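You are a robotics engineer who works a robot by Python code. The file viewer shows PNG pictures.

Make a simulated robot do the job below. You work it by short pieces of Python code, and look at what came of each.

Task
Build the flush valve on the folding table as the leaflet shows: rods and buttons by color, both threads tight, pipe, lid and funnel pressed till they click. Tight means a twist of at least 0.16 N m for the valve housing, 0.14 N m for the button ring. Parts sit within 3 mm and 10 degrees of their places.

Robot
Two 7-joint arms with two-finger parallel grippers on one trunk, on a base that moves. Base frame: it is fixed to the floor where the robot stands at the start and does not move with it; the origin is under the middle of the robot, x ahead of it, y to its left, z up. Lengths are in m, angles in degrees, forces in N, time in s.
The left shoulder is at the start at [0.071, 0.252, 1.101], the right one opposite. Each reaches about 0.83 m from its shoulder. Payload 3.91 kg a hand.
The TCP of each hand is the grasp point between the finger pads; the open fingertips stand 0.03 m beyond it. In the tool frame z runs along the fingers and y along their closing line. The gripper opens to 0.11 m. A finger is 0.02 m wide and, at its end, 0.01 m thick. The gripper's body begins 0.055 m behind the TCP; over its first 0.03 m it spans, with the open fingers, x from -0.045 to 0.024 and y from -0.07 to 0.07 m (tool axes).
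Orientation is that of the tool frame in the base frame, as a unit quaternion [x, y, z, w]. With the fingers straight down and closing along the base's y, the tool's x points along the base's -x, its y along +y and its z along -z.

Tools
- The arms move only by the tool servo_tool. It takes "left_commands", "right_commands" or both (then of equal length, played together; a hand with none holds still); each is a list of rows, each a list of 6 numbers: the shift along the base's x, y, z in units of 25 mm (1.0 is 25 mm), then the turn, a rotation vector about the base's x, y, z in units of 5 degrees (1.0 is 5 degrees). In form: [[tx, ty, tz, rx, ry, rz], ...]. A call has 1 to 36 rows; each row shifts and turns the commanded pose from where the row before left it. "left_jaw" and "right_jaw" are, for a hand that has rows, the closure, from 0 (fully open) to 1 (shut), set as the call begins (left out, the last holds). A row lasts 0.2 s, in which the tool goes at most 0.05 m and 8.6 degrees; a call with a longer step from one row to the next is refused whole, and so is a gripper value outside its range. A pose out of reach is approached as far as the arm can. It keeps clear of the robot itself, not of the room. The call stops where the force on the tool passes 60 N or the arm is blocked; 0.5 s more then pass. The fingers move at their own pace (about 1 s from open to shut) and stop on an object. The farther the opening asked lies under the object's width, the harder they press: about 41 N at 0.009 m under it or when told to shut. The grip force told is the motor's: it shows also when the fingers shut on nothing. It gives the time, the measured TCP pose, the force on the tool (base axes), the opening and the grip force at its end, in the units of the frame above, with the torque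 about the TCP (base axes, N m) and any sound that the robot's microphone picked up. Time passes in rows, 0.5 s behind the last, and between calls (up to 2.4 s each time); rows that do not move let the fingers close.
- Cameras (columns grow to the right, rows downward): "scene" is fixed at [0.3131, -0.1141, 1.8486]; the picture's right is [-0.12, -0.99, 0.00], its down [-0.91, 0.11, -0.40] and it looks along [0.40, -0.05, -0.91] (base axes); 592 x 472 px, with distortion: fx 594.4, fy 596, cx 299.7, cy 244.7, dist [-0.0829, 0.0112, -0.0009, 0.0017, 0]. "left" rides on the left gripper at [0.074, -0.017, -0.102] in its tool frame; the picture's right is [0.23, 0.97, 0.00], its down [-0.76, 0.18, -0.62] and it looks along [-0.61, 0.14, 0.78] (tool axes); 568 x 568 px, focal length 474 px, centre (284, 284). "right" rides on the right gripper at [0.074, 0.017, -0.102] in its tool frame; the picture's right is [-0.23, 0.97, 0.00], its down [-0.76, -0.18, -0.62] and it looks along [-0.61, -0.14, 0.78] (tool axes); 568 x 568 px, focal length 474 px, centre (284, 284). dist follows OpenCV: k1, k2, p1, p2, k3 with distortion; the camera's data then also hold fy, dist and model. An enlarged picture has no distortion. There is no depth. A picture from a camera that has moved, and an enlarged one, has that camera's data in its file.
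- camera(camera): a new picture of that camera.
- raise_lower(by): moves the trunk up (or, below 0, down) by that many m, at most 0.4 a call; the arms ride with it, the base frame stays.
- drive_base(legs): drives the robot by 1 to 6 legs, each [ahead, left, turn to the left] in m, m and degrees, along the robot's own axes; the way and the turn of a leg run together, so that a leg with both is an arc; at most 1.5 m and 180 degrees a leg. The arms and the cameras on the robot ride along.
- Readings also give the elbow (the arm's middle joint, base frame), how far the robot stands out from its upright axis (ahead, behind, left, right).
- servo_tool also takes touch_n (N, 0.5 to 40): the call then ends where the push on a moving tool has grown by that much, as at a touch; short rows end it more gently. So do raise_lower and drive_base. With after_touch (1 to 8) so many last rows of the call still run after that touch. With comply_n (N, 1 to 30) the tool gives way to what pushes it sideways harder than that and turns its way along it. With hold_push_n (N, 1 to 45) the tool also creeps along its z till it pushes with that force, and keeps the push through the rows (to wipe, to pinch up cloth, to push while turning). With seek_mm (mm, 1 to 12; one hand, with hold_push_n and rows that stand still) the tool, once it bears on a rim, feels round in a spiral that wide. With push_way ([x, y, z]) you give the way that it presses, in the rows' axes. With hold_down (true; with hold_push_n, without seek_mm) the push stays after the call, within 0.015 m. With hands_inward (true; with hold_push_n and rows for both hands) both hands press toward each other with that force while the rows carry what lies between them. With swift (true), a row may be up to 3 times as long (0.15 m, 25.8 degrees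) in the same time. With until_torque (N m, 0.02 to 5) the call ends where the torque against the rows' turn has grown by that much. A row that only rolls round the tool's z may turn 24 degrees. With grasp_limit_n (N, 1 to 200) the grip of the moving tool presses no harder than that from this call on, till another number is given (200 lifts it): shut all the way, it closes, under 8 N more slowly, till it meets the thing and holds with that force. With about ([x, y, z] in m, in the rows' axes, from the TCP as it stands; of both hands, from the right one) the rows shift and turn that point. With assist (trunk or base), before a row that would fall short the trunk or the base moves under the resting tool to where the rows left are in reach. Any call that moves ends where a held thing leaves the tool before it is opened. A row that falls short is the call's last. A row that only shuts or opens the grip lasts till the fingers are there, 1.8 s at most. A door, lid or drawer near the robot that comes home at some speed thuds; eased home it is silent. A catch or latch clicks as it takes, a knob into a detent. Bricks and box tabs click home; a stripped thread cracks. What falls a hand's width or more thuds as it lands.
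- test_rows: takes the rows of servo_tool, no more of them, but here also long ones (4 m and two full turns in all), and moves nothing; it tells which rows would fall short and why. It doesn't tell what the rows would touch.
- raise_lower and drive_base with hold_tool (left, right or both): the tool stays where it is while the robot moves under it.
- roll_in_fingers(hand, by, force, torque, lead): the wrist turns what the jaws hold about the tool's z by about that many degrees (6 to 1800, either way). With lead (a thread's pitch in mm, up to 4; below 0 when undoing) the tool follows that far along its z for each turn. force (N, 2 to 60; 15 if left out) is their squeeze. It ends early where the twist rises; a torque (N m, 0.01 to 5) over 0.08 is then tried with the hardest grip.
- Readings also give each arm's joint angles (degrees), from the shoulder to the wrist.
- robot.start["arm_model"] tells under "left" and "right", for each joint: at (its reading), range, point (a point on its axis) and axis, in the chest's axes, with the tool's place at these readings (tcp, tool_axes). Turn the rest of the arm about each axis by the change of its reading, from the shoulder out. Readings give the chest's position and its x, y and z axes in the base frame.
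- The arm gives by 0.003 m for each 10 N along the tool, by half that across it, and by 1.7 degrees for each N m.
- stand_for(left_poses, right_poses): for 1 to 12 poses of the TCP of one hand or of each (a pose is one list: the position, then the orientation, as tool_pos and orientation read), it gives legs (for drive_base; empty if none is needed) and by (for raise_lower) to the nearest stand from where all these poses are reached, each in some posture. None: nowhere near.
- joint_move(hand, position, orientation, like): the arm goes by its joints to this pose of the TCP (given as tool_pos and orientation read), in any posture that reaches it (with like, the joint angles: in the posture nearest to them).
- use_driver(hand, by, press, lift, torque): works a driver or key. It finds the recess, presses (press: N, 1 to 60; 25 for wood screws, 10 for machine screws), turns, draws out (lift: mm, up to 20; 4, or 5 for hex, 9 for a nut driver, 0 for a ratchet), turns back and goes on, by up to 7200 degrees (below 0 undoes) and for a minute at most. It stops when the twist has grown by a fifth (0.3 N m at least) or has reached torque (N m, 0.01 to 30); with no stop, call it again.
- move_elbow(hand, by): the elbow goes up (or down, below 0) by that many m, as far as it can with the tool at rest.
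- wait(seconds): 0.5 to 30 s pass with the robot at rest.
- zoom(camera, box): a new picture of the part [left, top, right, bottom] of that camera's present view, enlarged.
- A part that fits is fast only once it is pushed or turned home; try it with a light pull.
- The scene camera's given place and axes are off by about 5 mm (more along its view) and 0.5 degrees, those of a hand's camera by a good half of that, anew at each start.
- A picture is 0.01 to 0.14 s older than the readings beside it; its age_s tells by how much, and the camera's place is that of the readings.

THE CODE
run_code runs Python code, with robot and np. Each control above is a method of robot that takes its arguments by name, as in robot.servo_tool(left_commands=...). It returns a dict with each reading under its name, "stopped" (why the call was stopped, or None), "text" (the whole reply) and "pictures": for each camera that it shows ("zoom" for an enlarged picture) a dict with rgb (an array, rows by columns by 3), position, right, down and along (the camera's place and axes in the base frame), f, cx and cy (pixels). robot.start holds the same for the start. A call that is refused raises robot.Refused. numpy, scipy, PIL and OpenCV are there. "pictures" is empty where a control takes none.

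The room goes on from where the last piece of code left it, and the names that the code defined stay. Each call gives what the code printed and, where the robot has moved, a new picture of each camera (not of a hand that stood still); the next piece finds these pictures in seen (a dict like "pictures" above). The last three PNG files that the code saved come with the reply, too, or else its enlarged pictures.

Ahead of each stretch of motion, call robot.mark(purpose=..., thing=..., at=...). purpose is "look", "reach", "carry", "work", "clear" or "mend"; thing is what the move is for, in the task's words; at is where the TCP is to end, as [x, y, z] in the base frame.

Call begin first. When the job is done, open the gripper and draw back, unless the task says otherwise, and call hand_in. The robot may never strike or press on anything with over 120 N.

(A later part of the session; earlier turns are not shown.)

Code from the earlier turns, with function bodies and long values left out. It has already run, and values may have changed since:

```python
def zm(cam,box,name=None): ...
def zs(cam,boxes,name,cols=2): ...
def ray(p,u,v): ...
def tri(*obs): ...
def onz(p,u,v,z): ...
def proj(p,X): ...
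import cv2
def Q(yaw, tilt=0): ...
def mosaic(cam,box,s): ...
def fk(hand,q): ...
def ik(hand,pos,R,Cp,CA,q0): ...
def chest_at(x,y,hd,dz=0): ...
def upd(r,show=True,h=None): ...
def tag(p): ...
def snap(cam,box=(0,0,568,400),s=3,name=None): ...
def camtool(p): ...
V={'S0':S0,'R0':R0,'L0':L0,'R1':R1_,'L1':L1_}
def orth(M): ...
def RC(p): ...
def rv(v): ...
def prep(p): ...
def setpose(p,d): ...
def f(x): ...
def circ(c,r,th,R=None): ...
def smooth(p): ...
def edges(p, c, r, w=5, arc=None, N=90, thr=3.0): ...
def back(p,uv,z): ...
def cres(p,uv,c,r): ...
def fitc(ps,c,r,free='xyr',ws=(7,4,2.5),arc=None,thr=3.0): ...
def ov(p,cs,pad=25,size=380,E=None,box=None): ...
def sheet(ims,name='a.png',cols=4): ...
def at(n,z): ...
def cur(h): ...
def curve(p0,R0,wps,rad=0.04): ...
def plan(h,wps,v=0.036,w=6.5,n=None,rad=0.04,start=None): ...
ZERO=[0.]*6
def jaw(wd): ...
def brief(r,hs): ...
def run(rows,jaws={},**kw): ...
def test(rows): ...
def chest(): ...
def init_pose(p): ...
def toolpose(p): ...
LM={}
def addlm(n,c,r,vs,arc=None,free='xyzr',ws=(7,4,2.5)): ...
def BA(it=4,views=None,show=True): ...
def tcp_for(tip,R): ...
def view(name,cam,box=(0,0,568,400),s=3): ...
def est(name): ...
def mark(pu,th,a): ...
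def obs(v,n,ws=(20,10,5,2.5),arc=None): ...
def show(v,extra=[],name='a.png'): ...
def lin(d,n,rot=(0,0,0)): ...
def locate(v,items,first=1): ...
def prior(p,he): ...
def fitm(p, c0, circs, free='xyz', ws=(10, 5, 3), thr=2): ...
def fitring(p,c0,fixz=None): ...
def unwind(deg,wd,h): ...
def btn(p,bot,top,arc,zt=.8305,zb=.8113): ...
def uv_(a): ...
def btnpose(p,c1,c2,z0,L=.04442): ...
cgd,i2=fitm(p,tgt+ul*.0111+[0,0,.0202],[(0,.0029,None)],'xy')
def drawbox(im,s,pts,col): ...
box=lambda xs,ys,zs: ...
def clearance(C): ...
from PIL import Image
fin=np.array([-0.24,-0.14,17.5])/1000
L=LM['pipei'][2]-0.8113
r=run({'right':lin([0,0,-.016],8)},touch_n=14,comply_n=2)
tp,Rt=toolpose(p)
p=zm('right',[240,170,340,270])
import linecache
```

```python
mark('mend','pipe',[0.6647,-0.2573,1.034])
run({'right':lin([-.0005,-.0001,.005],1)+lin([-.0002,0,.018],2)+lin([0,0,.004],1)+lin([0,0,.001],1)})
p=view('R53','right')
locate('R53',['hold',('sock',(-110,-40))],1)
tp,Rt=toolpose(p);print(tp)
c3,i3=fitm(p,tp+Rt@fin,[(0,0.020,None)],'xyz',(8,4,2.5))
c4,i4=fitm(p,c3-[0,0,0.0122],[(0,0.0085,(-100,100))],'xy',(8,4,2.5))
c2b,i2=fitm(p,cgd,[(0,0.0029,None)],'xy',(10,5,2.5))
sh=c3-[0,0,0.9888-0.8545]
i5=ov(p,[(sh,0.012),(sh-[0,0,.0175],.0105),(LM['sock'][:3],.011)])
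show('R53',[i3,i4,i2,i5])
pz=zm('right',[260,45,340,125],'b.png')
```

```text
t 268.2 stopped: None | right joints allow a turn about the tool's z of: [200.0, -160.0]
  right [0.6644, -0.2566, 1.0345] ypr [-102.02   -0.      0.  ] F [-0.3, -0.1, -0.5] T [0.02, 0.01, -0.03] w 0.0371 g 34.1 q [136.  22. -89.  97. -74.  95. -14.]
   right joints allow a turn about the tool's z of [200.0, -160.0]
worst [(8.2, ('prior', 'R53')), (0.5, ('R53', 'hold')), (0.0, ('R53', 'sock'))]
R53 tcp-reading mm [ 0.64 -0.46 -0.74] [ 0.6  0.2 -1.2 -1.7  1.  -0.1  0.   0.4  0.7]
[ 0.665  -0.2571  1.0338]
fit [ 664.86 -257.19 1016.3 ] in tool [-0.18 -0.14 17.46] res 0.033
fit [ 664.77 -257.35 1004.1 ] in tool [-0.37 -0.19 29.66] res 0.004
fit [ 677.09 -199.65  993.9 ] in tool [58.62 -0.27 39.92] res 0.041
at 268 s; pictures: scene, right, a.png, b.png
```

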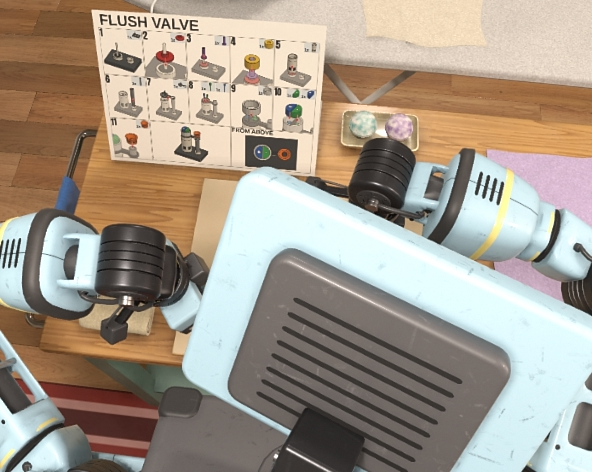

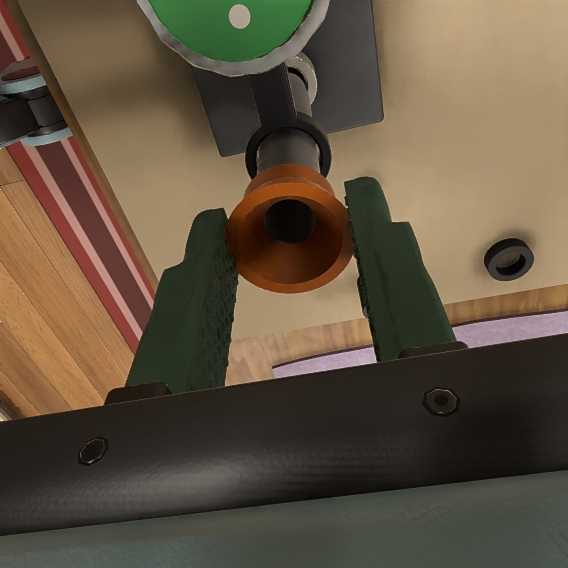

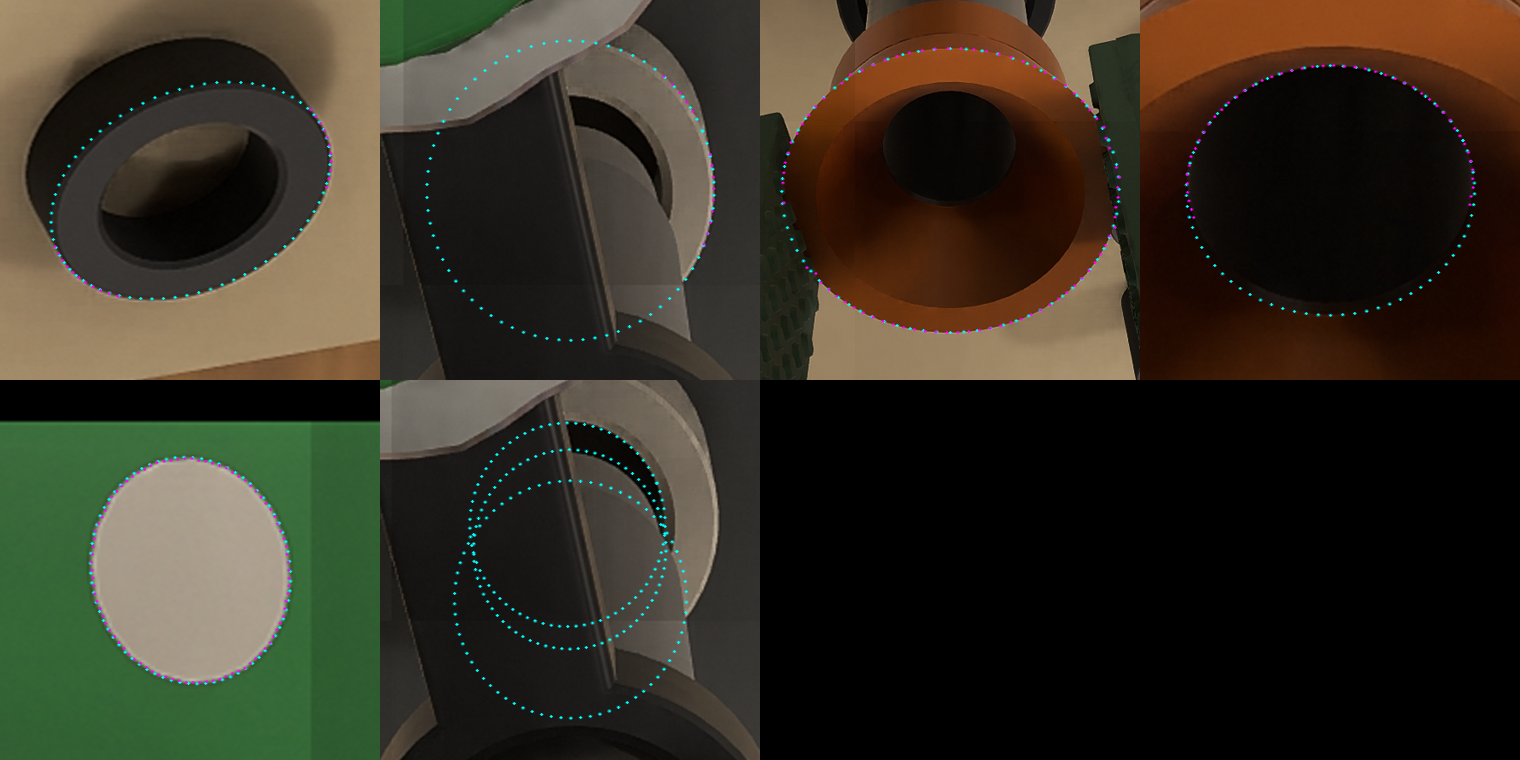

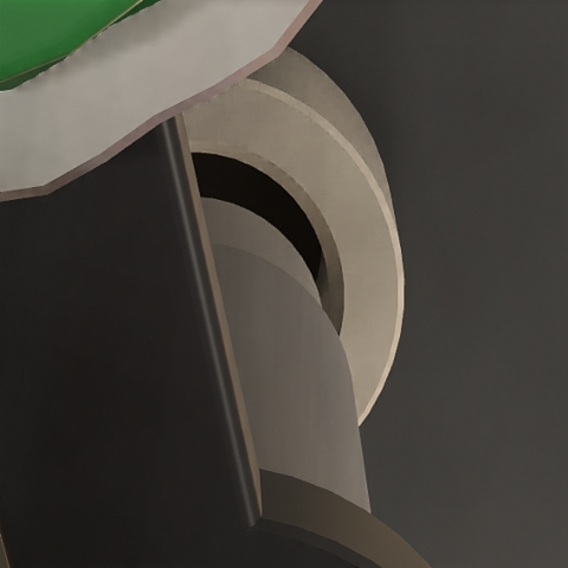

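```python
mark('mend','pipe',[0.6647,-0.2573,1.0064])
r=run({'right':lin([0,0,-.020],5)+lin([0,0,-.014],7)},touch_n=11,comply_n=2)
p=view('R54','right')
locate('R54',['hold',('sock',(-110,-50))],1)
tp,Rt=toolpose(p);print(tp)
c3,i3=fitm(p,tp+Rt@fin,[(0,0.020,None)],'xyz',(8,4,2.5))
pz=zm('right',[265,55,345,135],'b.png')
```

```text
t 271.2 stopped: stopped in row 12 (right hand): the force on the tool changed by as much as was asked; the commanded pose now lies on the row's line, as far along as the tool got | right joints allow a turn about the tool's z of: [190.0, -160.0] / stopped in row 12 (right hand): the force on the tool changed by as much as was asked; the commanded pose now lies on the row's line, as far along as the tool got
  right [0.6663, -0.2576, 1.0058] ypr [-102.02   -0.07   -0.09] F [1.2, -0.7, -1.1] T [-0.04, 0.01, -0.04] w 0.0371 g 33.9 q [134.  22. -90.  99. -77.  93. -14.]
   right joints allow a turn about the tool's z of [190.0, -160.0]
worst [(2.6, ('prior', 'R54')), (0.2, ('R54', 'hold')), (0.2, ('R54', 'sock'))]
R54 tcp-reading mm [-0.43 -0.06  0.29] [ 0.  -0.3 -0.8 -0.9  0.1  0.1 -0.4  0.7  0.1]
[ 0.6659 -0.2577  1.0061]
fit [ 665.68 -257.77  988.62] in tool [-0.17 -0.15 17.48] res 0.028
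at 271 s; pictures: scene, right, b.png
```

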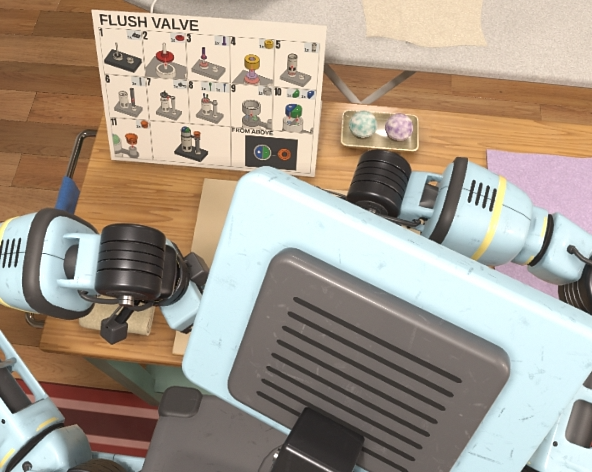

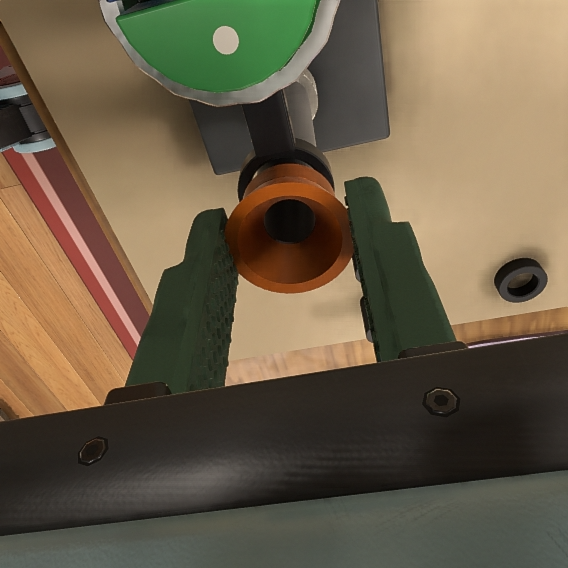

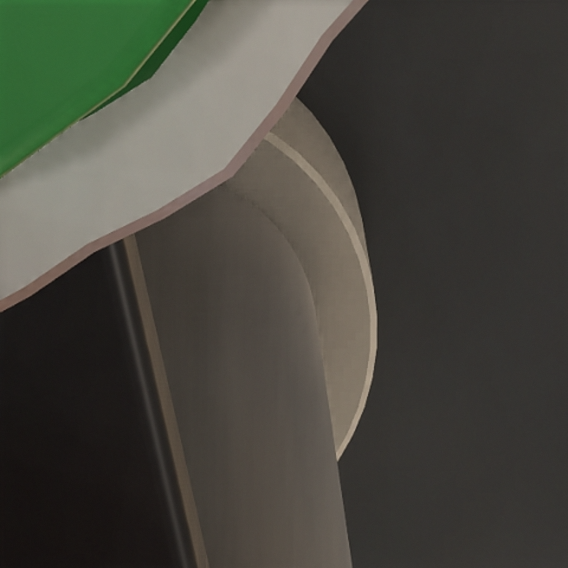

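```python
r=run({'right':lin([-.001,.0002,-.007],3)+[ZERO]*3})
if 'snap' not in r['text']:
    r=run({'right':lin([0,0,-.005],3)+[ZERO]*3})
p=view('R55','right')
locate('R55',['hold',('sock',(-110,-50))],1)
tp,Rt=toolpose(p);print(tp)
c3,i3=fitm(p,tp+Rt@fin,[(0,0.020,None)],'xyz',(8,4,2.5))
pz=zm('right',[265,55,345,135],'b.png')
```

```text
t 272.5 stopped: None | right joints allow a turn about the tool's z of: [190.0, -160.0] / heard: snap
  right [0.6642, -0.2574, 1.0071] ypr [-102.09   -0.21    0.47] F [2.2, -1.1, 13.0] T [-0.08, -0.02, 0.04] w 0.0371 g 33.9 q [134.  22. -90.  99. -77.  93. -13.]
   right_mean force [1.04, -1.1, 12.83]
   right joints allow a turn about the tool's z of [190.0, -160.0]
worst [(3.8, ('prior', 'R55')), (0.5, ('R55', 'hold')), (0.1, ('R55', 'sock'))]
R55 tcp-reading mm [ 0.04  0.25 -0.18] [-0.2  0.5 -0.7  0.3  0.3 -1.1  1.  -0.3  0.6]
[ 0.6642 -0.2571  1.0069]
fit [ 664.2  -257.35  989.4 ] in tool [-0.27 -0.13 17.52] res 0.031
at 273 s; pictures: scene, b.png
```

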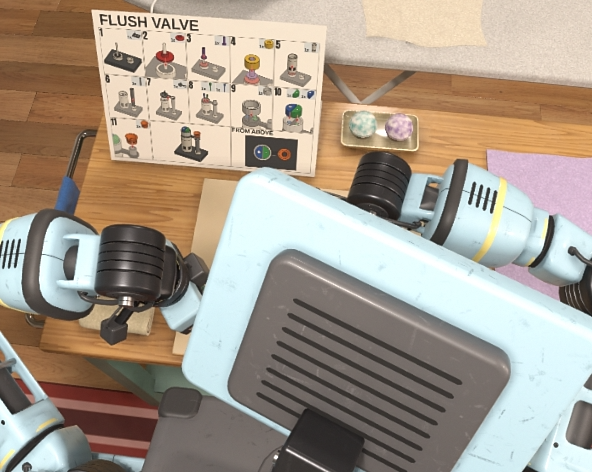

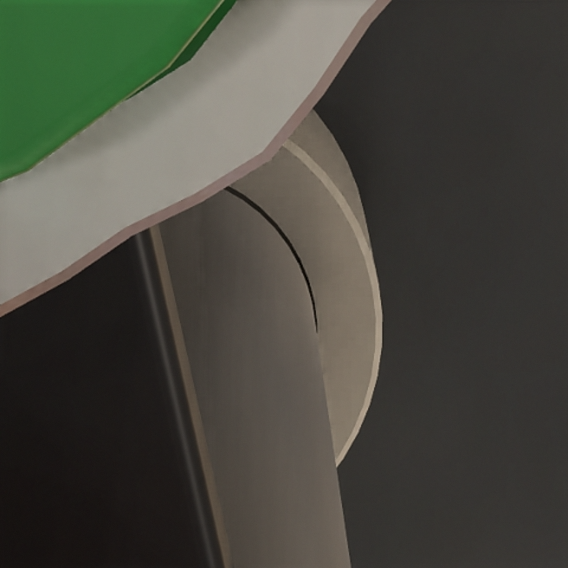

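```python
mark('work','pipe',[0.6645,-0.2573,1.007])
r=run({'right':lin([0,.0002,.0075],4)+[ZERO]*3})
print([k for k in r if 'mean' in k])
```

```text
t 274.1 stopped: None | right joints allow a turn about the tool's z of: [190.0, -160.0] / heard: pop
  right [0.6641, -0.2569, 1.0071] ypr [-102.18   -0.18    0.14] F [0.7, 0.1, 0.5] T [-0.11, -0.07, 0.01] w 0.0371 g 34.0 q [134.  22. -90.  99. -77.  93. -13.]
   right_mean force [0.62, -0.62, -0.47]
   right joints allow a turn about the tool's z of [190.0, -160.0]
['left_mean force', 'right_mean force']
at 274 s; pictures: scene
```

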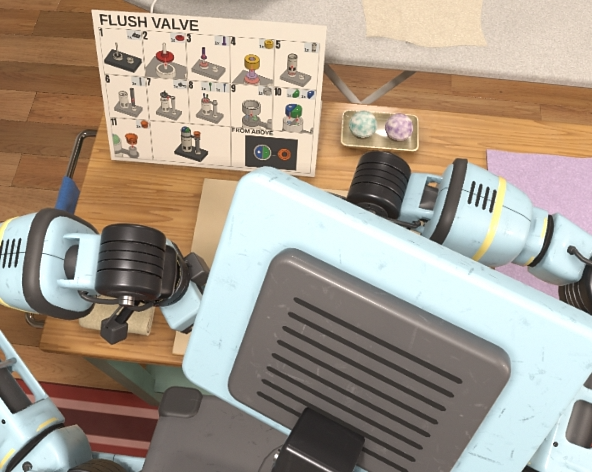

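```python
p=view('R56','right')
locate('R56',['hold',('sock',(-110,-50))],1)
tp,Rt=toolpose(p);print(tp)
c3,i3=fitm(p,tp+Rt@fin,[(0,0.020,None)],'xyz',(8,4,2.5))
ims=[]
for n in ['R54','R55','R56']:
    p=V[n]
    for c,r_ in [(LM['sock'][:3],110),(np.array([0.6645,-0.2573,0.9775]),110)]:
        uv=proj(p,np.array([c]))[0].astype(int)
        im=p['rgb'][uv[1]-r_:uv[1]+r_,uv[0]-r_:uv[0]+r_].astype(float)
        im=(255*(im/255)**0.55).astype(np.uint8)
        ims.append(np.array(Image.fromarray(im).resize((520,520),Image.LANCZOS)))
Image.fromarray(np.vstack([np.hstack(ims[0::2]),np.hstack(ims[1::2])])).save('a.png')
pz=zm('right',[265,55,345,135],'b.png')
pz=zm('scene',[90,5,330,180],'c.png')
print(r['text'])
```

```text
worst [(3.8, ('prior', 'R56')), (0.4, ('R56', 'hold')), (0.1, ('R56', 'sock'))]
R56 tcp-reading mm [0.19 0.34 0.22] [-0.6  0.3  0.1 -0.6 -0.3 -1.1  1.1  0.   0. ]
[ 0.6643 -0.2566  1.0073]
fit [ 664.12 -256.84  989.74] in tool [-0.34 -0.14 17.57] res 0.022
clock: 274.1
left_tool_pos: [0.5881, -0.0098, 1.078]
left_orientation: [0.533, 0.836, -0.071, 0.111]
left_ft_force: [0.6, -0.5, -0.2]
left_mean force: [-0.01, -0.34, -0.05]
left_torque: [0.0, 0.0, 0.01]
left_gripper_width: 0.0278
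left_grasp_force: 0.0
left_joint angles: [132.4, 52.1, -66.5, 135.0, -68.8, 94.7, -144.9]
left_elbow: [0.6017, 0.3234, 1.1584]
right_tool_pos: [0.6641, -0.2569, 1.0071]
right_orientation: [0.778, 0.628, 0.002, 0.0]
right_ft_force: [0.7, 0.1, 0.5]
right_mean force: [0.62, -0.62, -0.47]
right_torque: [-0.11, -0.07, 0.01]
right_gripper_width: 0.0371
right_grasp_force: 34.0
right_joint angles: [133.5, 21.8, -89.8, 99.0, -76.8, 93.1, -13.0]
right_elbow: [0.5105, -0.5238, 1.1726]
right joints allow a turn about the tool's z of: [190.0, -160.0]
trunk travel left (down, up): [-0.362, 0.152]
robot x, y, heading: [0.2141, -0.0985, -12.7]
stands out: [0.534, 0.303, 0.57, 0.406]
chest position: [0.2628, -0.1104, 1.1072]
chest axes: [[0.8452, -0.1907, -0.4993], [0.2203, 0.9754, 0.0002], [0.487, -0.1101, 0.8664]]
heard: pop
at 274 s; pictures: a.png, b.png, c.png
```

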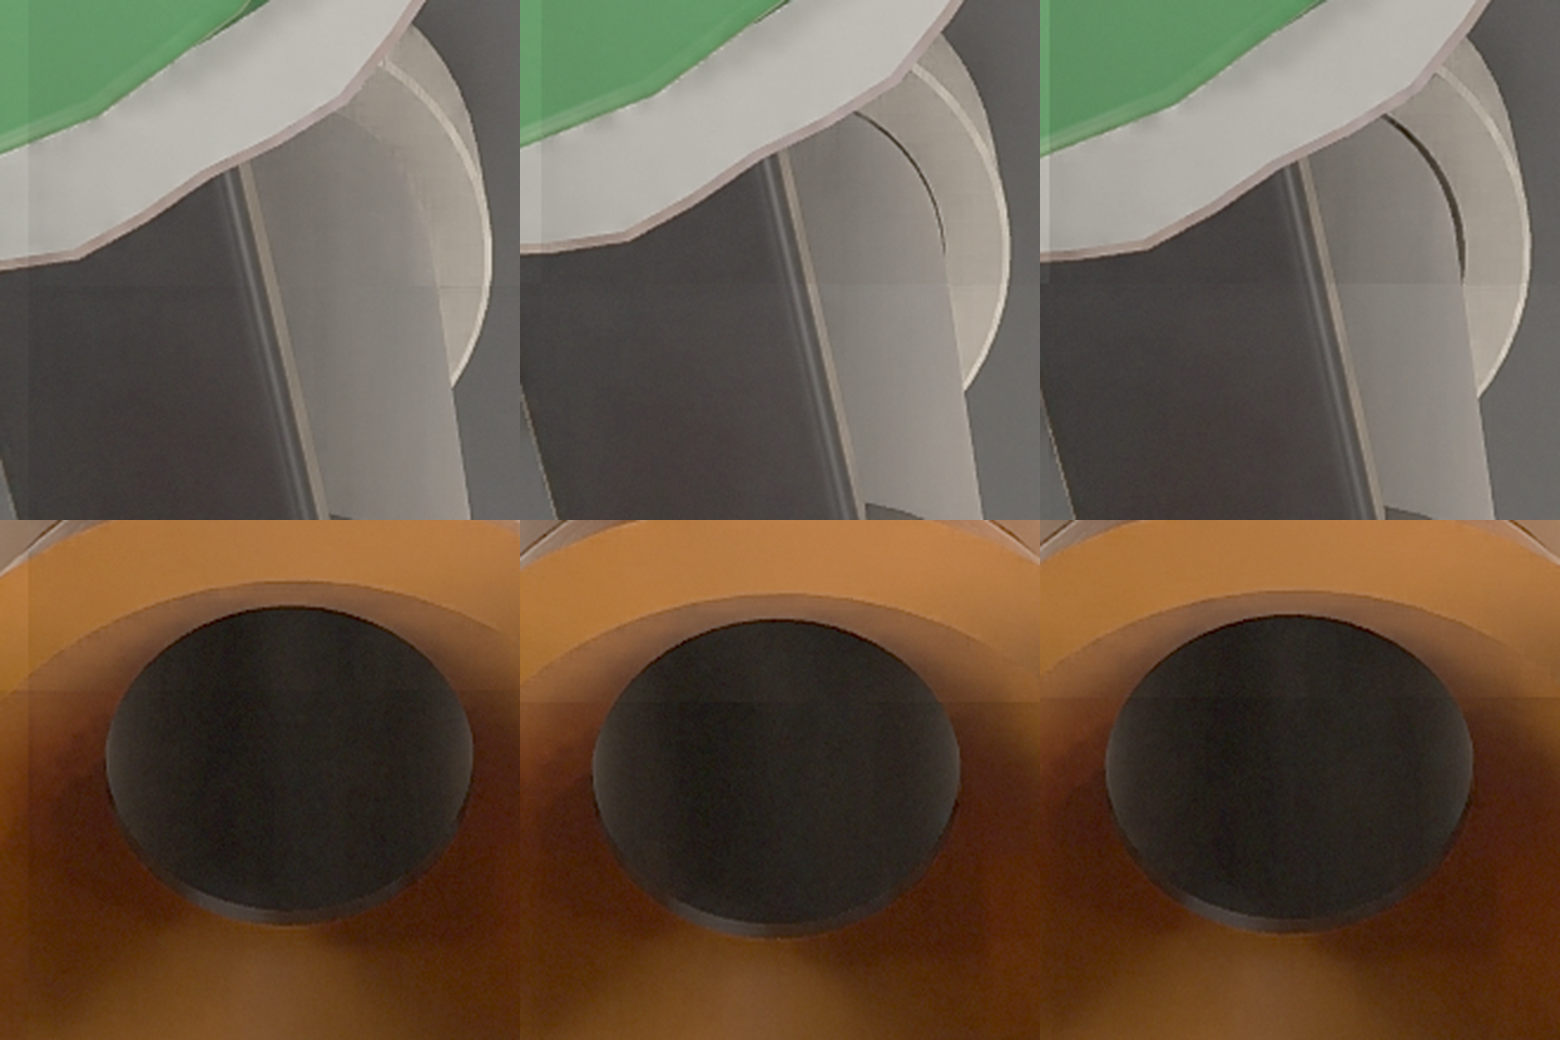

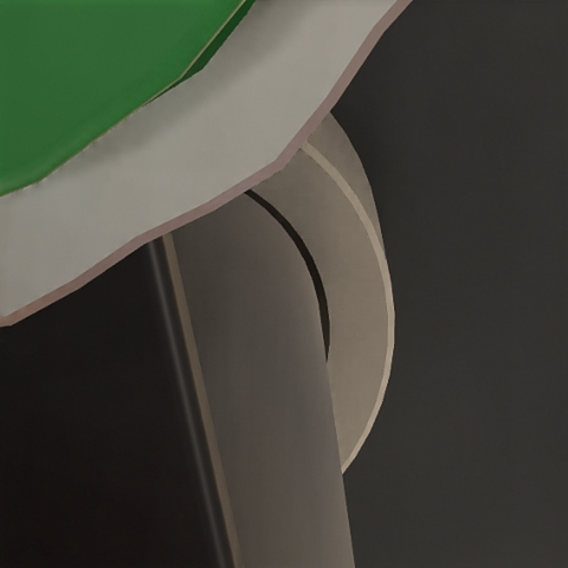

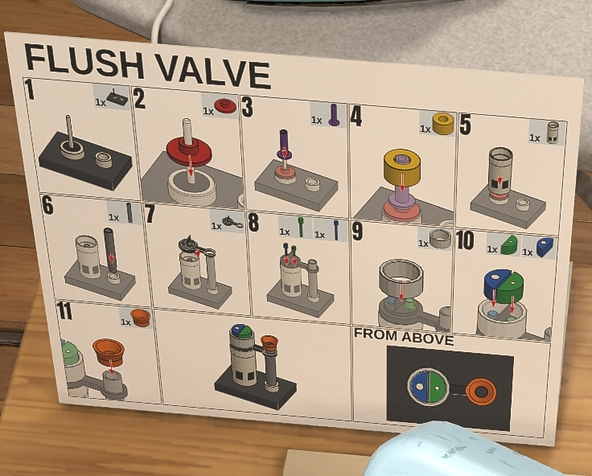

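```python
def loads(r):
    F=np.array(r.get('right_mean force',r['right_ft_force']));T=np.array(r['right_torque'])
    M=T+np.cross([0,0,0.153],F);print('   F',F,'M at socket',M.round(3));return F,M
def look(n):
    p=view(n,'right');locate(n,['hold',('sock',(-110,-50))],1)
    tp,Rt=toolpose(p);print('tcp',(tp*1000).round(2))
    c3,i3=fitm(p,tp+Rt@fin,[(0,0.020,None)],'xyz',(8,4,2.5))
    c2b,i2=fitm(p,cgd,[(0,0.0029,None)],'xy',(10,5,2.5))
    print('funnel - dot',((c3-c2b)*1000).round(2));return c3,c2b
for n in ['R50','R55']:
    p=V[n];tp,Rt=toolpose(p)
    a,_=fitm(p,tp+Rt@fin,[(0,0.020,None)],'xyz',(8,4,2.5));b,_=fitm(p,cgd,[(0,0.0029,None)],'xy',(10,5,2.5));print(n,'latched: funnel - dot',((a-b)*1000).round(2))
mark('mend','pipe',[0.6647,-0.2573,1.0066])
r=run({'right':lin([.0003,-.0005,.005],1)+lin([0,0,.018],2)+lin([0,0,.004],1)})
c3,c2b=look('R57')
sh=c3-[0,0,0.9888-0.8545]
sheet([ov(V['R57'],[(sh,0.012),(sh-[0,0,.0175],.0105),(LM['sock'][:3],.011)])],'a.png')
```

```text
fit [ 664.61 -257.43  988.93] in tool [-0.21 -0.13 17.51] res 0.021
fit [ 677.09 -199.9   993.9 ] in tool [58.66  0.   12.54] res 0.053
R50 latched: funnel - dot [-12.48 -57.53  -4.97]
fit [ 664.2  -257.35  989.4 ] in tool [-0.27 -0.13 17.52] res 0.031
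fit [ 676.81 -199.85  993.9 ] in tool [58.61  0.12 13.21] res 0.037
R55 latched: funnel - dot [-12.61 -57.5   -4.5 ]
t 275.2 stopped: None | right joints allow a turn about the tool's z of: [200.0, -160.0]
  right [0.6629, -0.2562, 1.0346] ypr [-102.18   -0.09    0.07] F [0.3, 0.4, -0.7] T [0.01, -0.03, 0.02] w 0.037 g 33.6 q [136.  22. -88.  98. -74.  96. -14.]
   right joints allow a turn about the tool's z of [200.0, -160.0]
worst [(7.2, ('prior', 'R57')), (0.3, ('R57', 'hold')), (0.0, ('R57', 'sock'))]
R57 tcp-reading mm [ 0.4  -0.38 -0.12] [ 0.1  0.   0.2 -1.8  1.2 -0.8  0.6  0.7 -0.6]
tcp [ 663.3  -256.58 1034.48]
fit [ 663.11 -256.83 1016.94] in tool [-0.32 -0.15 17.54] res 0.021
fit [ 676.95 -199.82  993.9 ] in tool [58.29  1.34 40.68] res 0.041
funnel - dot [-13.83 -57.01  23.04]
at 275 s; pictures: scene, right, a.png
```

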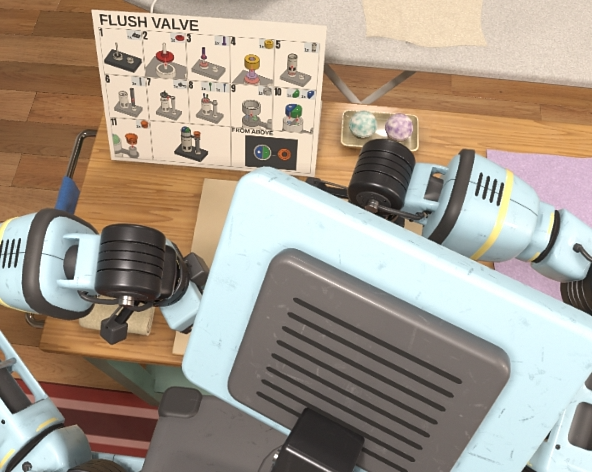

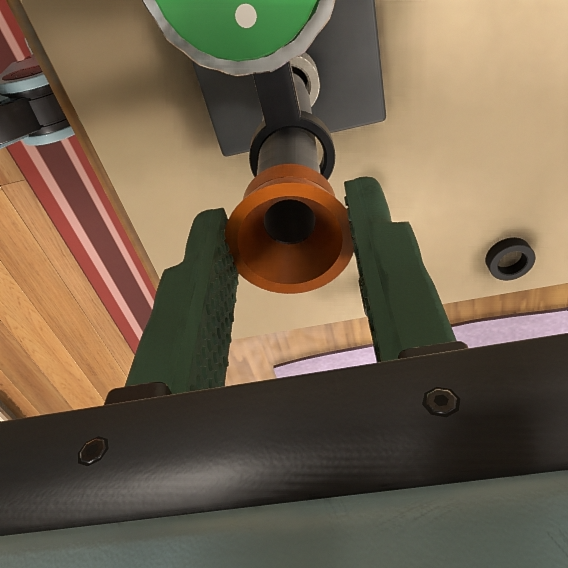

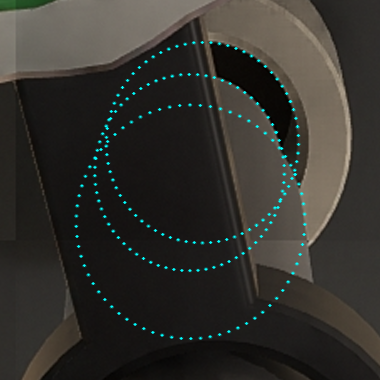

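```python
ref=np.array([-12.5,-57.53])/1000
d=ref-(c3-c2b)[:2]
r=run({'right':lin([d[0]*.8,d[1]*.8,-.008],2)})
c3,c2b=look('R58');d=ref-(c3-c2b)[:2];print('d',d*1000)
if np.linalg.norm(d)<0.0011:
    dz=0.9900-c3[2]
    r=run({'right':lin([d[0]*.7,d[1]*.7,-.002],1)+lin([0,0,dz+.002],5)+[ZERO]*3},touch_n=7);loads(r)
    c3,c2b=look('R59');d=ref-(c3-c2b)[:2];print('d',d*1000)
pz=zm('right',[265,55,345,135],'b.png')
```

```text
t 276.1 stopped: None | right joints allow a turn about the tool's z of: [200.0, -160.0]
  right [0.6661, -0.2557, 1.0282] ypr [-102.02   -0.25    0.06] F [-0.3, -0.1, -0.5] T [0.0, 0.03, 0.01] w 0.037 g 33.8 q [135.  22. -88.  98. -75.  95. -14.]
   right joints allow a turn about the tool's z of [200.0, -160.0]
worst [(13.6, ('prior', 'R58')), (1.5, ('R58', 'hold')), (0.3, ('R58', 'sock'))]
R58 tcp-reading mm [-0.57 -0.81 -0.72] [-1.1  1.1 -1.   0.1  1.4 -1.   2.2 -0.3 -0.2]
tcp [ 665.53 -256.51 1027.48]
fit [ 665.31 -256.74 1009.95] in tool [-0.31 -0.16 17.53] res 0.026
fit [ 676.91 -199.73  993.9 ] in tool [57.84 -0.77 33.7 ] res 0.02
funnel - dot [-11.61 -57.01  16.05]
d [-0.8934 -0.5157]
t 278.0 stopped: None | right joints allow a turn about the tool's z of: [190.0, -160.0]
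  right [0.665, -0.2568, 1.0085] ypr [-102.02   -0.25    0.06] F [0.8, -0.4, 2.6] T [-0.02, 0.06, -0.01] w 0.037 g 33.5 q [133.  22. -89.  99. -77.  94. -13.]
   right_mean force [-0.16, 0.28, 2.04]
   right joints allow a turn about the tool's z of [190.0, -160.0]
   F [-0.16  0.28  2.04] M at socket [-0.063  0.036 -0.01 ]
worst [(5.5, ('prior', 'R59')), (0.2, ('R59', 'hold')), (0.1, ('R59', 'sock'))]
R59 tcp-reading mm [ 0.09 -0.04 -0.54] [-1.1  0.3 -1.2  0.2 -0.1  0.4  1.2 -0.3  0.7]
tcp [ 665.09 -256.84 1007.96]
fit [ 664.91 -257.04  990.48] in tool [-0.28 -0.15 17.48] res 0.027
fit [ 676.71 -200.05  993.9 ] in tool [57.93 -0.58 14.19] res 0.036
funnel - dot [-11.81 -57.    -3.42]
d [-0.6949 -0.531 ]
at 278 s; pictures: scene, right, b.png
```

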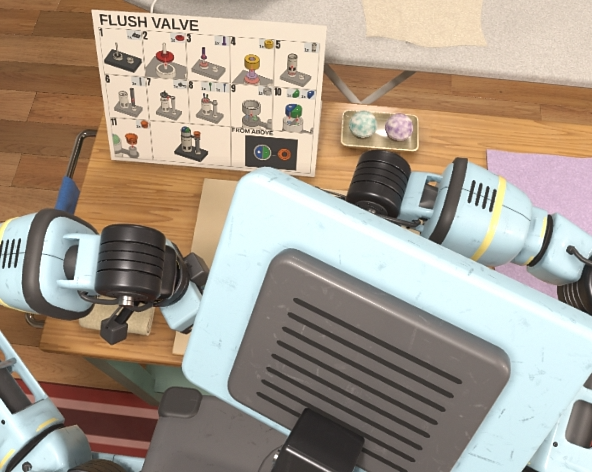

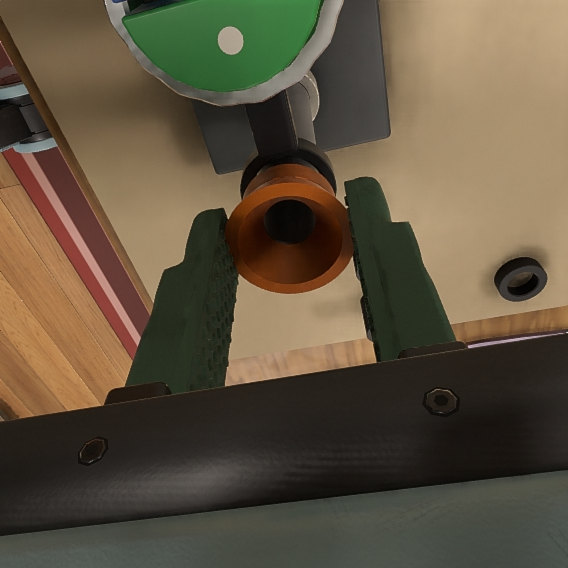

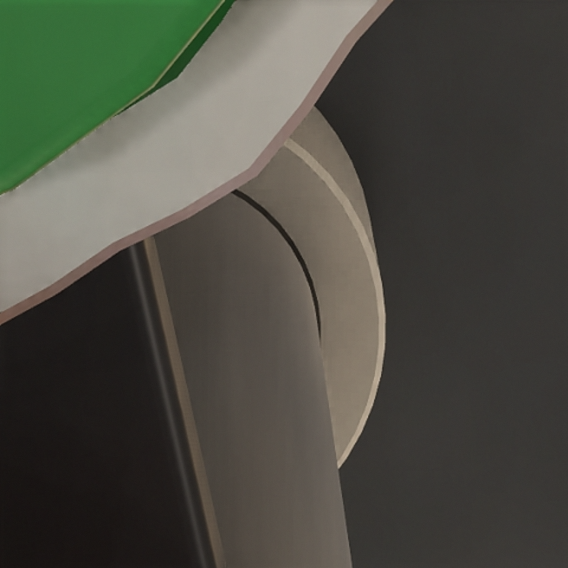

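```python
r=run({'right':lin([-.0001,-.0004,-.002],1)+lin([0,0,-.005],3)+[ZERO]*3});loads(r)
c3,c2b=look('R60');d=ref-(c3-c2b)[:2];print('d',d*1000)
pz=zm('right',[265,55,345,135],'b.png')
```

```text
t 279.5 stopped: None | right joints allow a turn about the tool's z of: [190.0, -160.0] / heard: snap
  right [0.6643, -0.258, 1.0055] ypr [-102.02   -0.2     0.31] F [-1.2, -1.5, 14.9] T [-0.04, 0.04, 0.06] w 0.037 g 33.5 q [133.  22. -89.  99. -77.  93. -13.]
   right_mean force [-0.37, -1.44, 14.54]
   right joints allow a turn about the tool's z of [190.0, -160.0]
   F [-0.37 -1.44 14.54] M at socket [ 0.18  -0.017  0.06 ]
worst [(2.2, ('prior', 'R60')), (0.7, ('R60', 'sock')), (0.4, ('R60', 'hold'))]
R60 tcp-reading mm [0.19 0.52 0.69] [-0.4  0.4 -0.1  0.3 -0.1 -0.3 -0.  -0.8  0. ]
tcp [ 664.49 -257.48 1006.19]
fit [ 664.38 -257.71  988.75] in tool [-0.3  -0.14 17.44] res 0.011
fit [ 676.86 -200.25  993.9 ] in tool [58.52  0.12 12.45] res 0.054
funnel - dot [-12.49 -57.46  -5.15]
d [-0.0138 -0.0686]
at 280 s; pictures: scene, b.png
```

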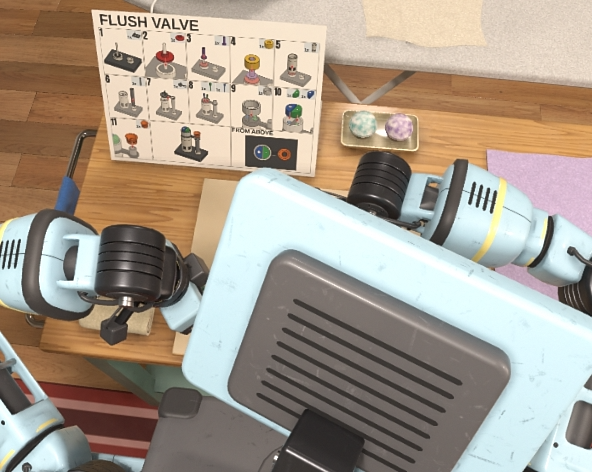

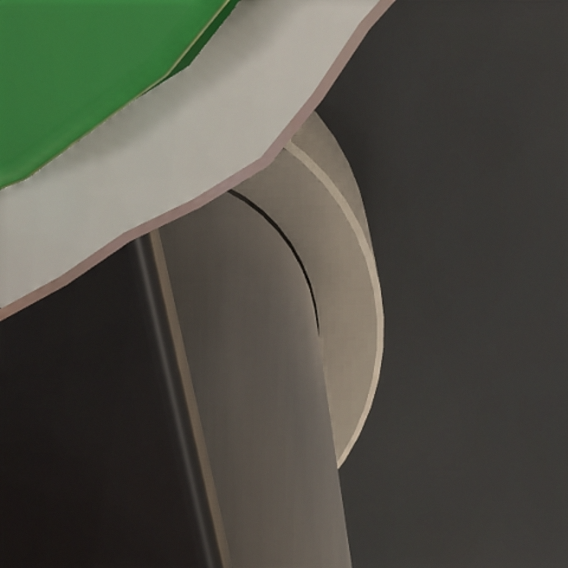

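```python
mark('work','pipe',[0.6645,-0.2574,1.0066])
r=run({'right':lin([0,-.0001,.0025],2)+[ZERO]*3});F,M=loads(r)
if 'pop' not in r['text'] and np.linalg.norm(F[:2])<2.0:
    dz=min(.0025,max(0.0005,(F[2]-1.5)/2700))
    r=run({'right':lin([F[0]/6000,F[1]/6000,dz],2)+[ZERO]*3});F,M=loads(r)
```

```text
t 280.6 stopped: None | right joints allow a turn about the tool's z of: [190.0, -160.0]
  right [0.6643, -0.2583, 1.0055] ypr [-102.02   -0.27    0.22] F [0.2, 0.4, 10.5] T [-0.02, 0.05, 0.02] w 0.037 g 34.0 q [133.  22. -89.  99. -77.  93. -13.]
   right_mean force [-0.4, 0.37, 10.38]
   right joints allow a turn about the tool's z of [190.0, -160.0]
   F [-0.4   0.37 10.38] M at socket [-0.077 -0.011  0.02 ]
t 281.7 stopped: None | right joints allow a turn about the tool's z of: [190.0, -160.0]
  right [0.6644, -0.2583, 1.0055] ypr [-102.02   -0.18    0.14] F [0.6, 0.5, 3.7] T [0.02, 0.0, 0.04] w 0.037 g 33.8 q [133.  22. -89.  99. -77.  93. -13.]
   right_mean force [-0.06, 1.08, 4.15]
   right joints allow a turn about the tool's z of [190.0, -160.0]
   F [-0.06  1.08  4.15] M at socket [-0.145 -0.009  0.04 ]
at 282 s; pictures: scene
```

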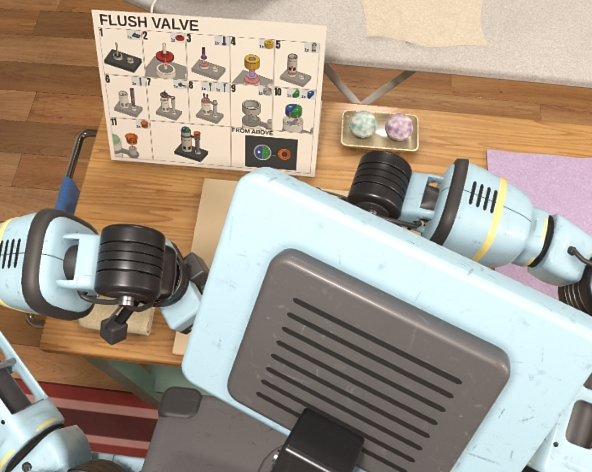

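```python
r=run({'right':lin([0,.0003,.0014],2)+[ZERO]*3});F,M=loads(r)
if 'pop' not in r['text'] and np.linalg.norm(F[:2])<1.3 and F[2]>-1.3:
    dz=min(.0013,(F[2]+1.9)/2600)
    r=run({'right':lin([F[0]/5000,F[1]/5000+dz*.07,dz],2)+[ZERO]*3});F,M=loads(r)
```

```text
t 282.8 stopped: None | right joints allow a turn about the tool's z of: [190.0, -160.0]
  right [0.6643, -0.2583, 1.0055] ypr [-102.02   -0.18    0.14] F [-0.5, 0.7, 4.8] T [0.04, 0.09, 0.02] w 0.037 g 34.2 q [133.  22. -89.  99. -77.  93. -13.]
   right_mean force [0.43, 1.36, 4.79]
   right joints allow a turn about the tool's z of [190.0, -160.0]
   F [0.43 1.36 4.79] M at socket [-0.168  0.156  0.02 ]
at 283 s; pictures: scene
```

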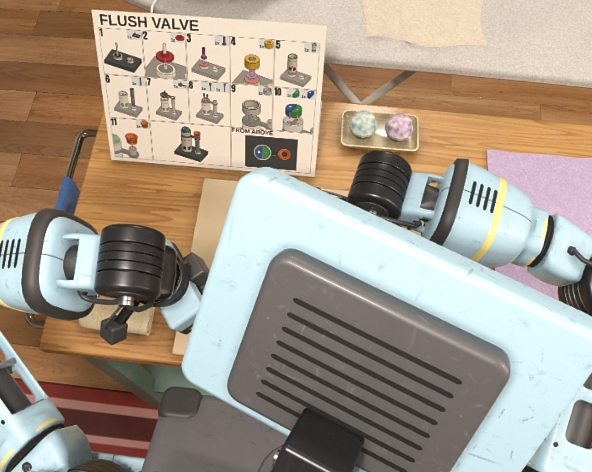

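```python
r=run({'right':lin([.0001,.0003,.0018],2)+[ZERO]*3});F,M=loads(r)
```

```text
t 283.9 stopped: None | right joints allow a turn about the tool's z of: [190.0, -160.0] / heard: pop
  right [0.6632, -0.2569, 1.0071] ypr [-102.18   -0.      0.  ] F [0.1, 0.3, -0.9] T [0.03, 0.04, -0.03] w 0.037 g 33.8 q [133.  22. -89.  99. -77.  94. -13.]
   right_mean force [-0.28, 0.35, 0.14]
   right joints allow a turn about the tool's z of [190.0, -160.0]
   F [-0.28  0.35  0.14] M at socket [-0.024 -0.003 -0.03 ]
at 284 s; pictures: scene
```

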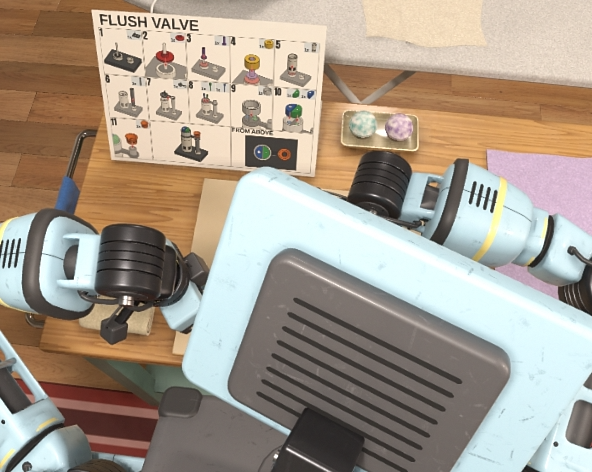

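```python
c3,c2b=look('R61');print('d',(ref-(c3-c2b)[:2])*1000)
pz=zm('right',[265,55,345,135],'a.png')
mark('mend','pipe',[0.6647,-0.2573,1.0064])
r=run({'right':lin([.0003,-.0005,.005],1)+lin([0,0,.017],2)+lin([0,0,.004],1)+[ZERO]+lin([0,0,-.008],2)})
c3,c2b=look('R62');d=ref-(c3-c2b)[:2];print('d',d*1000)
sh=c3-[0,0,0.9888-0.8545]
sheet([ov(V['R62'],[(sh,0.012),(sh-[0,0,.0175],.0105),(LM['sock'][:3],.011)])],'b.png')
if np.linalg.norm(d)<0.0011:
    dz=0.9900-c3[2]
    r=run({'right':lin([d[0]*.7,d[1]*.7,-.002],1)+lin([0,0,dz+.002],5)+[ZERO]*2},touch_n=7);loads(r)
    c3,c2b=look('R63');d=ref-(c3-c2b)[:2];print('d',d*1000)
pz=zm('right',[265,55,345,135],'c.png')
```

```text
worst [(12.4, ('prior', 'R61')), (0.5, ('R61', 'hold')), (0.1, ('R61', 'sock'))]
R61 tcp-reading mm [ 1.31 -0.91 -0.66] [ 0.7 -0.4  0.   0.7  2.2  0.   0.1 -0.3  1.3]
tcp [ 664.51 -257.81 1006.44]
fit [ 664.33 -258.07  989.  ] in tool [-0.32 -0.13 17.44] res 0.022
fit [ 676.9  -199.76  993.9 ] in tool [59.33 -0.14 12.62] res 0.036
funnel - dot [-12.57 -58.3   -4.9 ]
d [0.0713 0.7735]
t 285.7 stopped: None | right joints allow a turn about the tool's z of: [200.0, -160.0] / heard: pop, snap
  right [0.6647, -0.2583, 1.0256] ypr [-102.18   -0.18    0.14] F [0.2, -0.3, 0.7] T [0.0, 0.0, 0.02] w 0.037 g 34.0 q [135.  22. -89.  98. -75.  95. -14.]
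   right joints allow a turn about the tool's z of [200.0, -160.0]
worst [(3.7, ('prior', 'R62')), (0.2, ('R62', 'hold')), (0.2, ('R62', 'sock'))]
R62 tcp-reading mm [ 1.   -0.1   0.13] [-0.1  0.3 -0.  -0.6  0.9 -0.1  0.3 -0.7  0.5]
tcp [ 665.7  -258.4  1025.73]
fit [ 665.55 -258.61 1007.51] in tool [-0.29 -0.14 18.21] res 0.029
fit [ 676.9  -200.14  993.9 ] in tool [59.22 -1.41 31.99] res 0.044
funnel - dot [-11.35 -58.47  13.61]
d [-1.1529  0.9392]
at 286 s; pictures: scene, right, a.png, b.png, c.png
```

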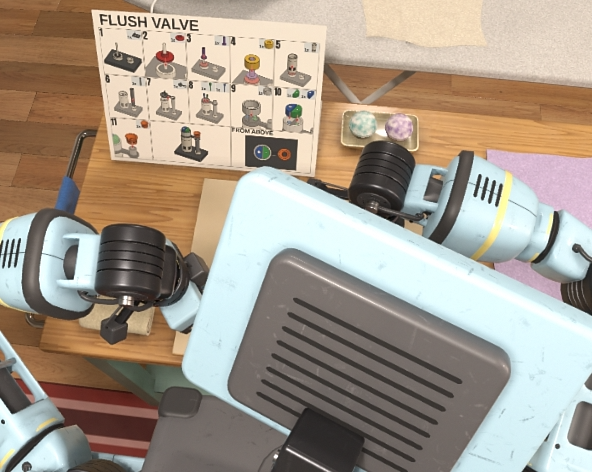

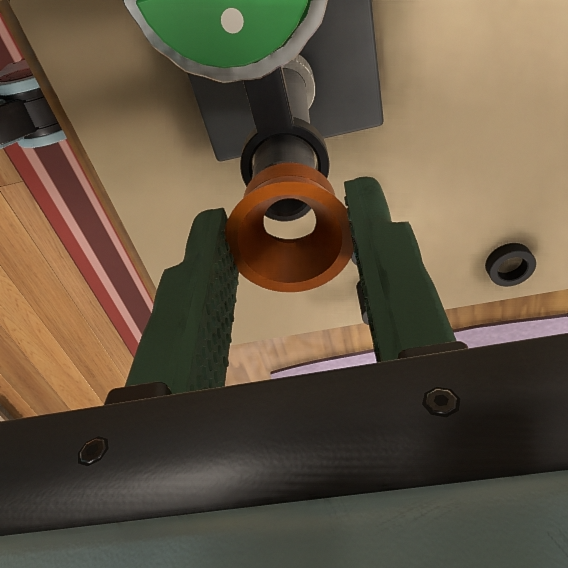

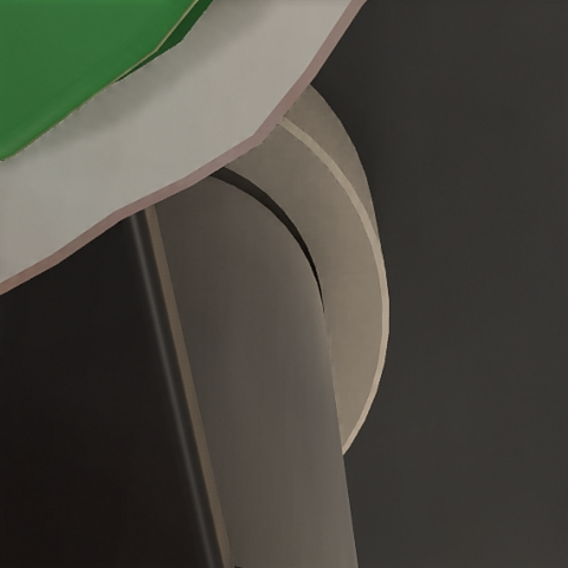

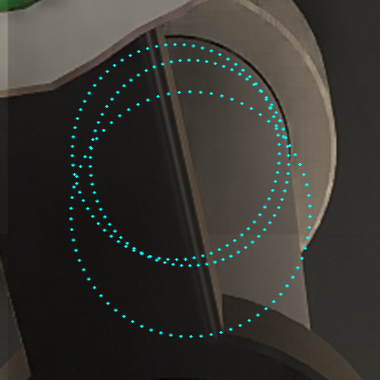

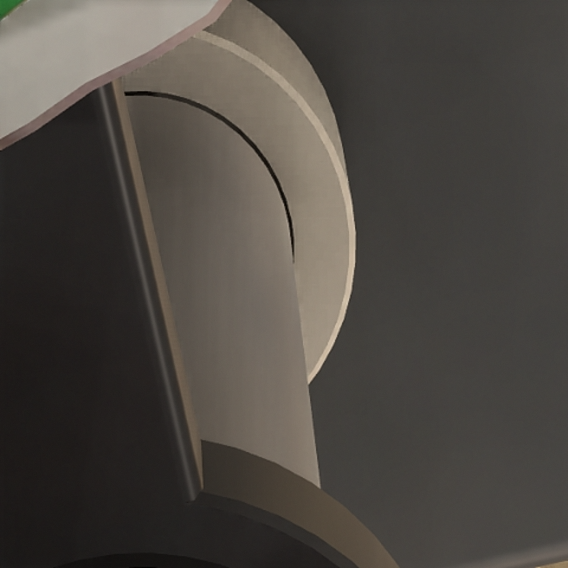

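```python
p=V['R62'];tp,Rt=toolpose(p)
c1,i1=fitm(p,LM['Pi'][:3],[(0,0.0084,(125,235))],'xy',(6,4,2.5),thr=1)
c1o,i1o=fitm(p,LM['Po'][:3],[(0,0.0117,(135,225))],'xy',(6,4,2.5),thr=1)
for n in ['R48','R49']:
    fitm(V[n],LM['Po'][:3],[(0,0.0117,(135,225))],'xy',(6,4,2.5),thr=1)
c4,i4=fitm(p,c3-[0,0,0.0122],[(0,0.0085,[(60,130),(230,300)])],'xy',(8,4,2.5))
c5,i5=fitm(p,c3-[0,0,0.0223],[(0,0.0158,(-60,60))],'xy',(8,4,2.5))
q=V['R49'];tq,Rq=toolpose(q)
c5q,i5q=fitm(q,tq+Rq@(fin+[0,0,0.0224]),[(0,0.0158,(-60,60))],'xy',(8,4,2.5))
sheet([i1,i1o,i4,i5,i5q],'a.png')
# compare with the view before any of this, warped over the plate's top plane
def ortho(p,z,c=(0.668,-0.245),half=0.065,N=760):
    xs=np.linspace(-half,half,N);X_,Y_=np.meshgrid(c[0]+xs,c[1]-xs)
    uv=proj(p,np.stack([X_.ravel(),Y_.ravel(),np.full(N*N,z)],1)).reshape(N,N,2).astype(np.float32)
    return cv2.remap(p['rgb'],uv[...,0],uv[...,1],cv2.INTER_LINEAR)
A=ortho(V['R48'],0.8368);B=ortho(V['R62'],0.8368)
g=lambda im:(255*(im/255.)**0.6).astype(np.uint8)
Image.fromarray(np.hstack([g(A),g(B)])).save('b.png')
Image.fromarray(p['rgb']).save('c.png')
```

```text
fit [ 664.5  -257.09  976.35] in tool [ 0.88 -1.55 49.38] res 0.102
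fit [ 664.34 -257.23  976.96] in tool [ 0.73 -1.67 48.77] res 0.029
fit [ 664.53 -257.02  976.96] in tool [-1.1   1.18 44.41] res 0.031
fit [ 664.39 -257.48  976.96] in tool [-1.03  0.18 42.13] res 0.034
fit [ 665.53 -258.68  995.31] in tool [-0.39 -0.17 30.41] res 0.023
fit [ 665.56 -258.61  985.21] in tool [-0.35 -0.17 40.51] res 0.048
fit [ 664.17 -256.75  979.19] in tool [-0.36 -0.19 39.9 ] res 0.049
at 286 s; pictures: a.png, b.png, c.png
```

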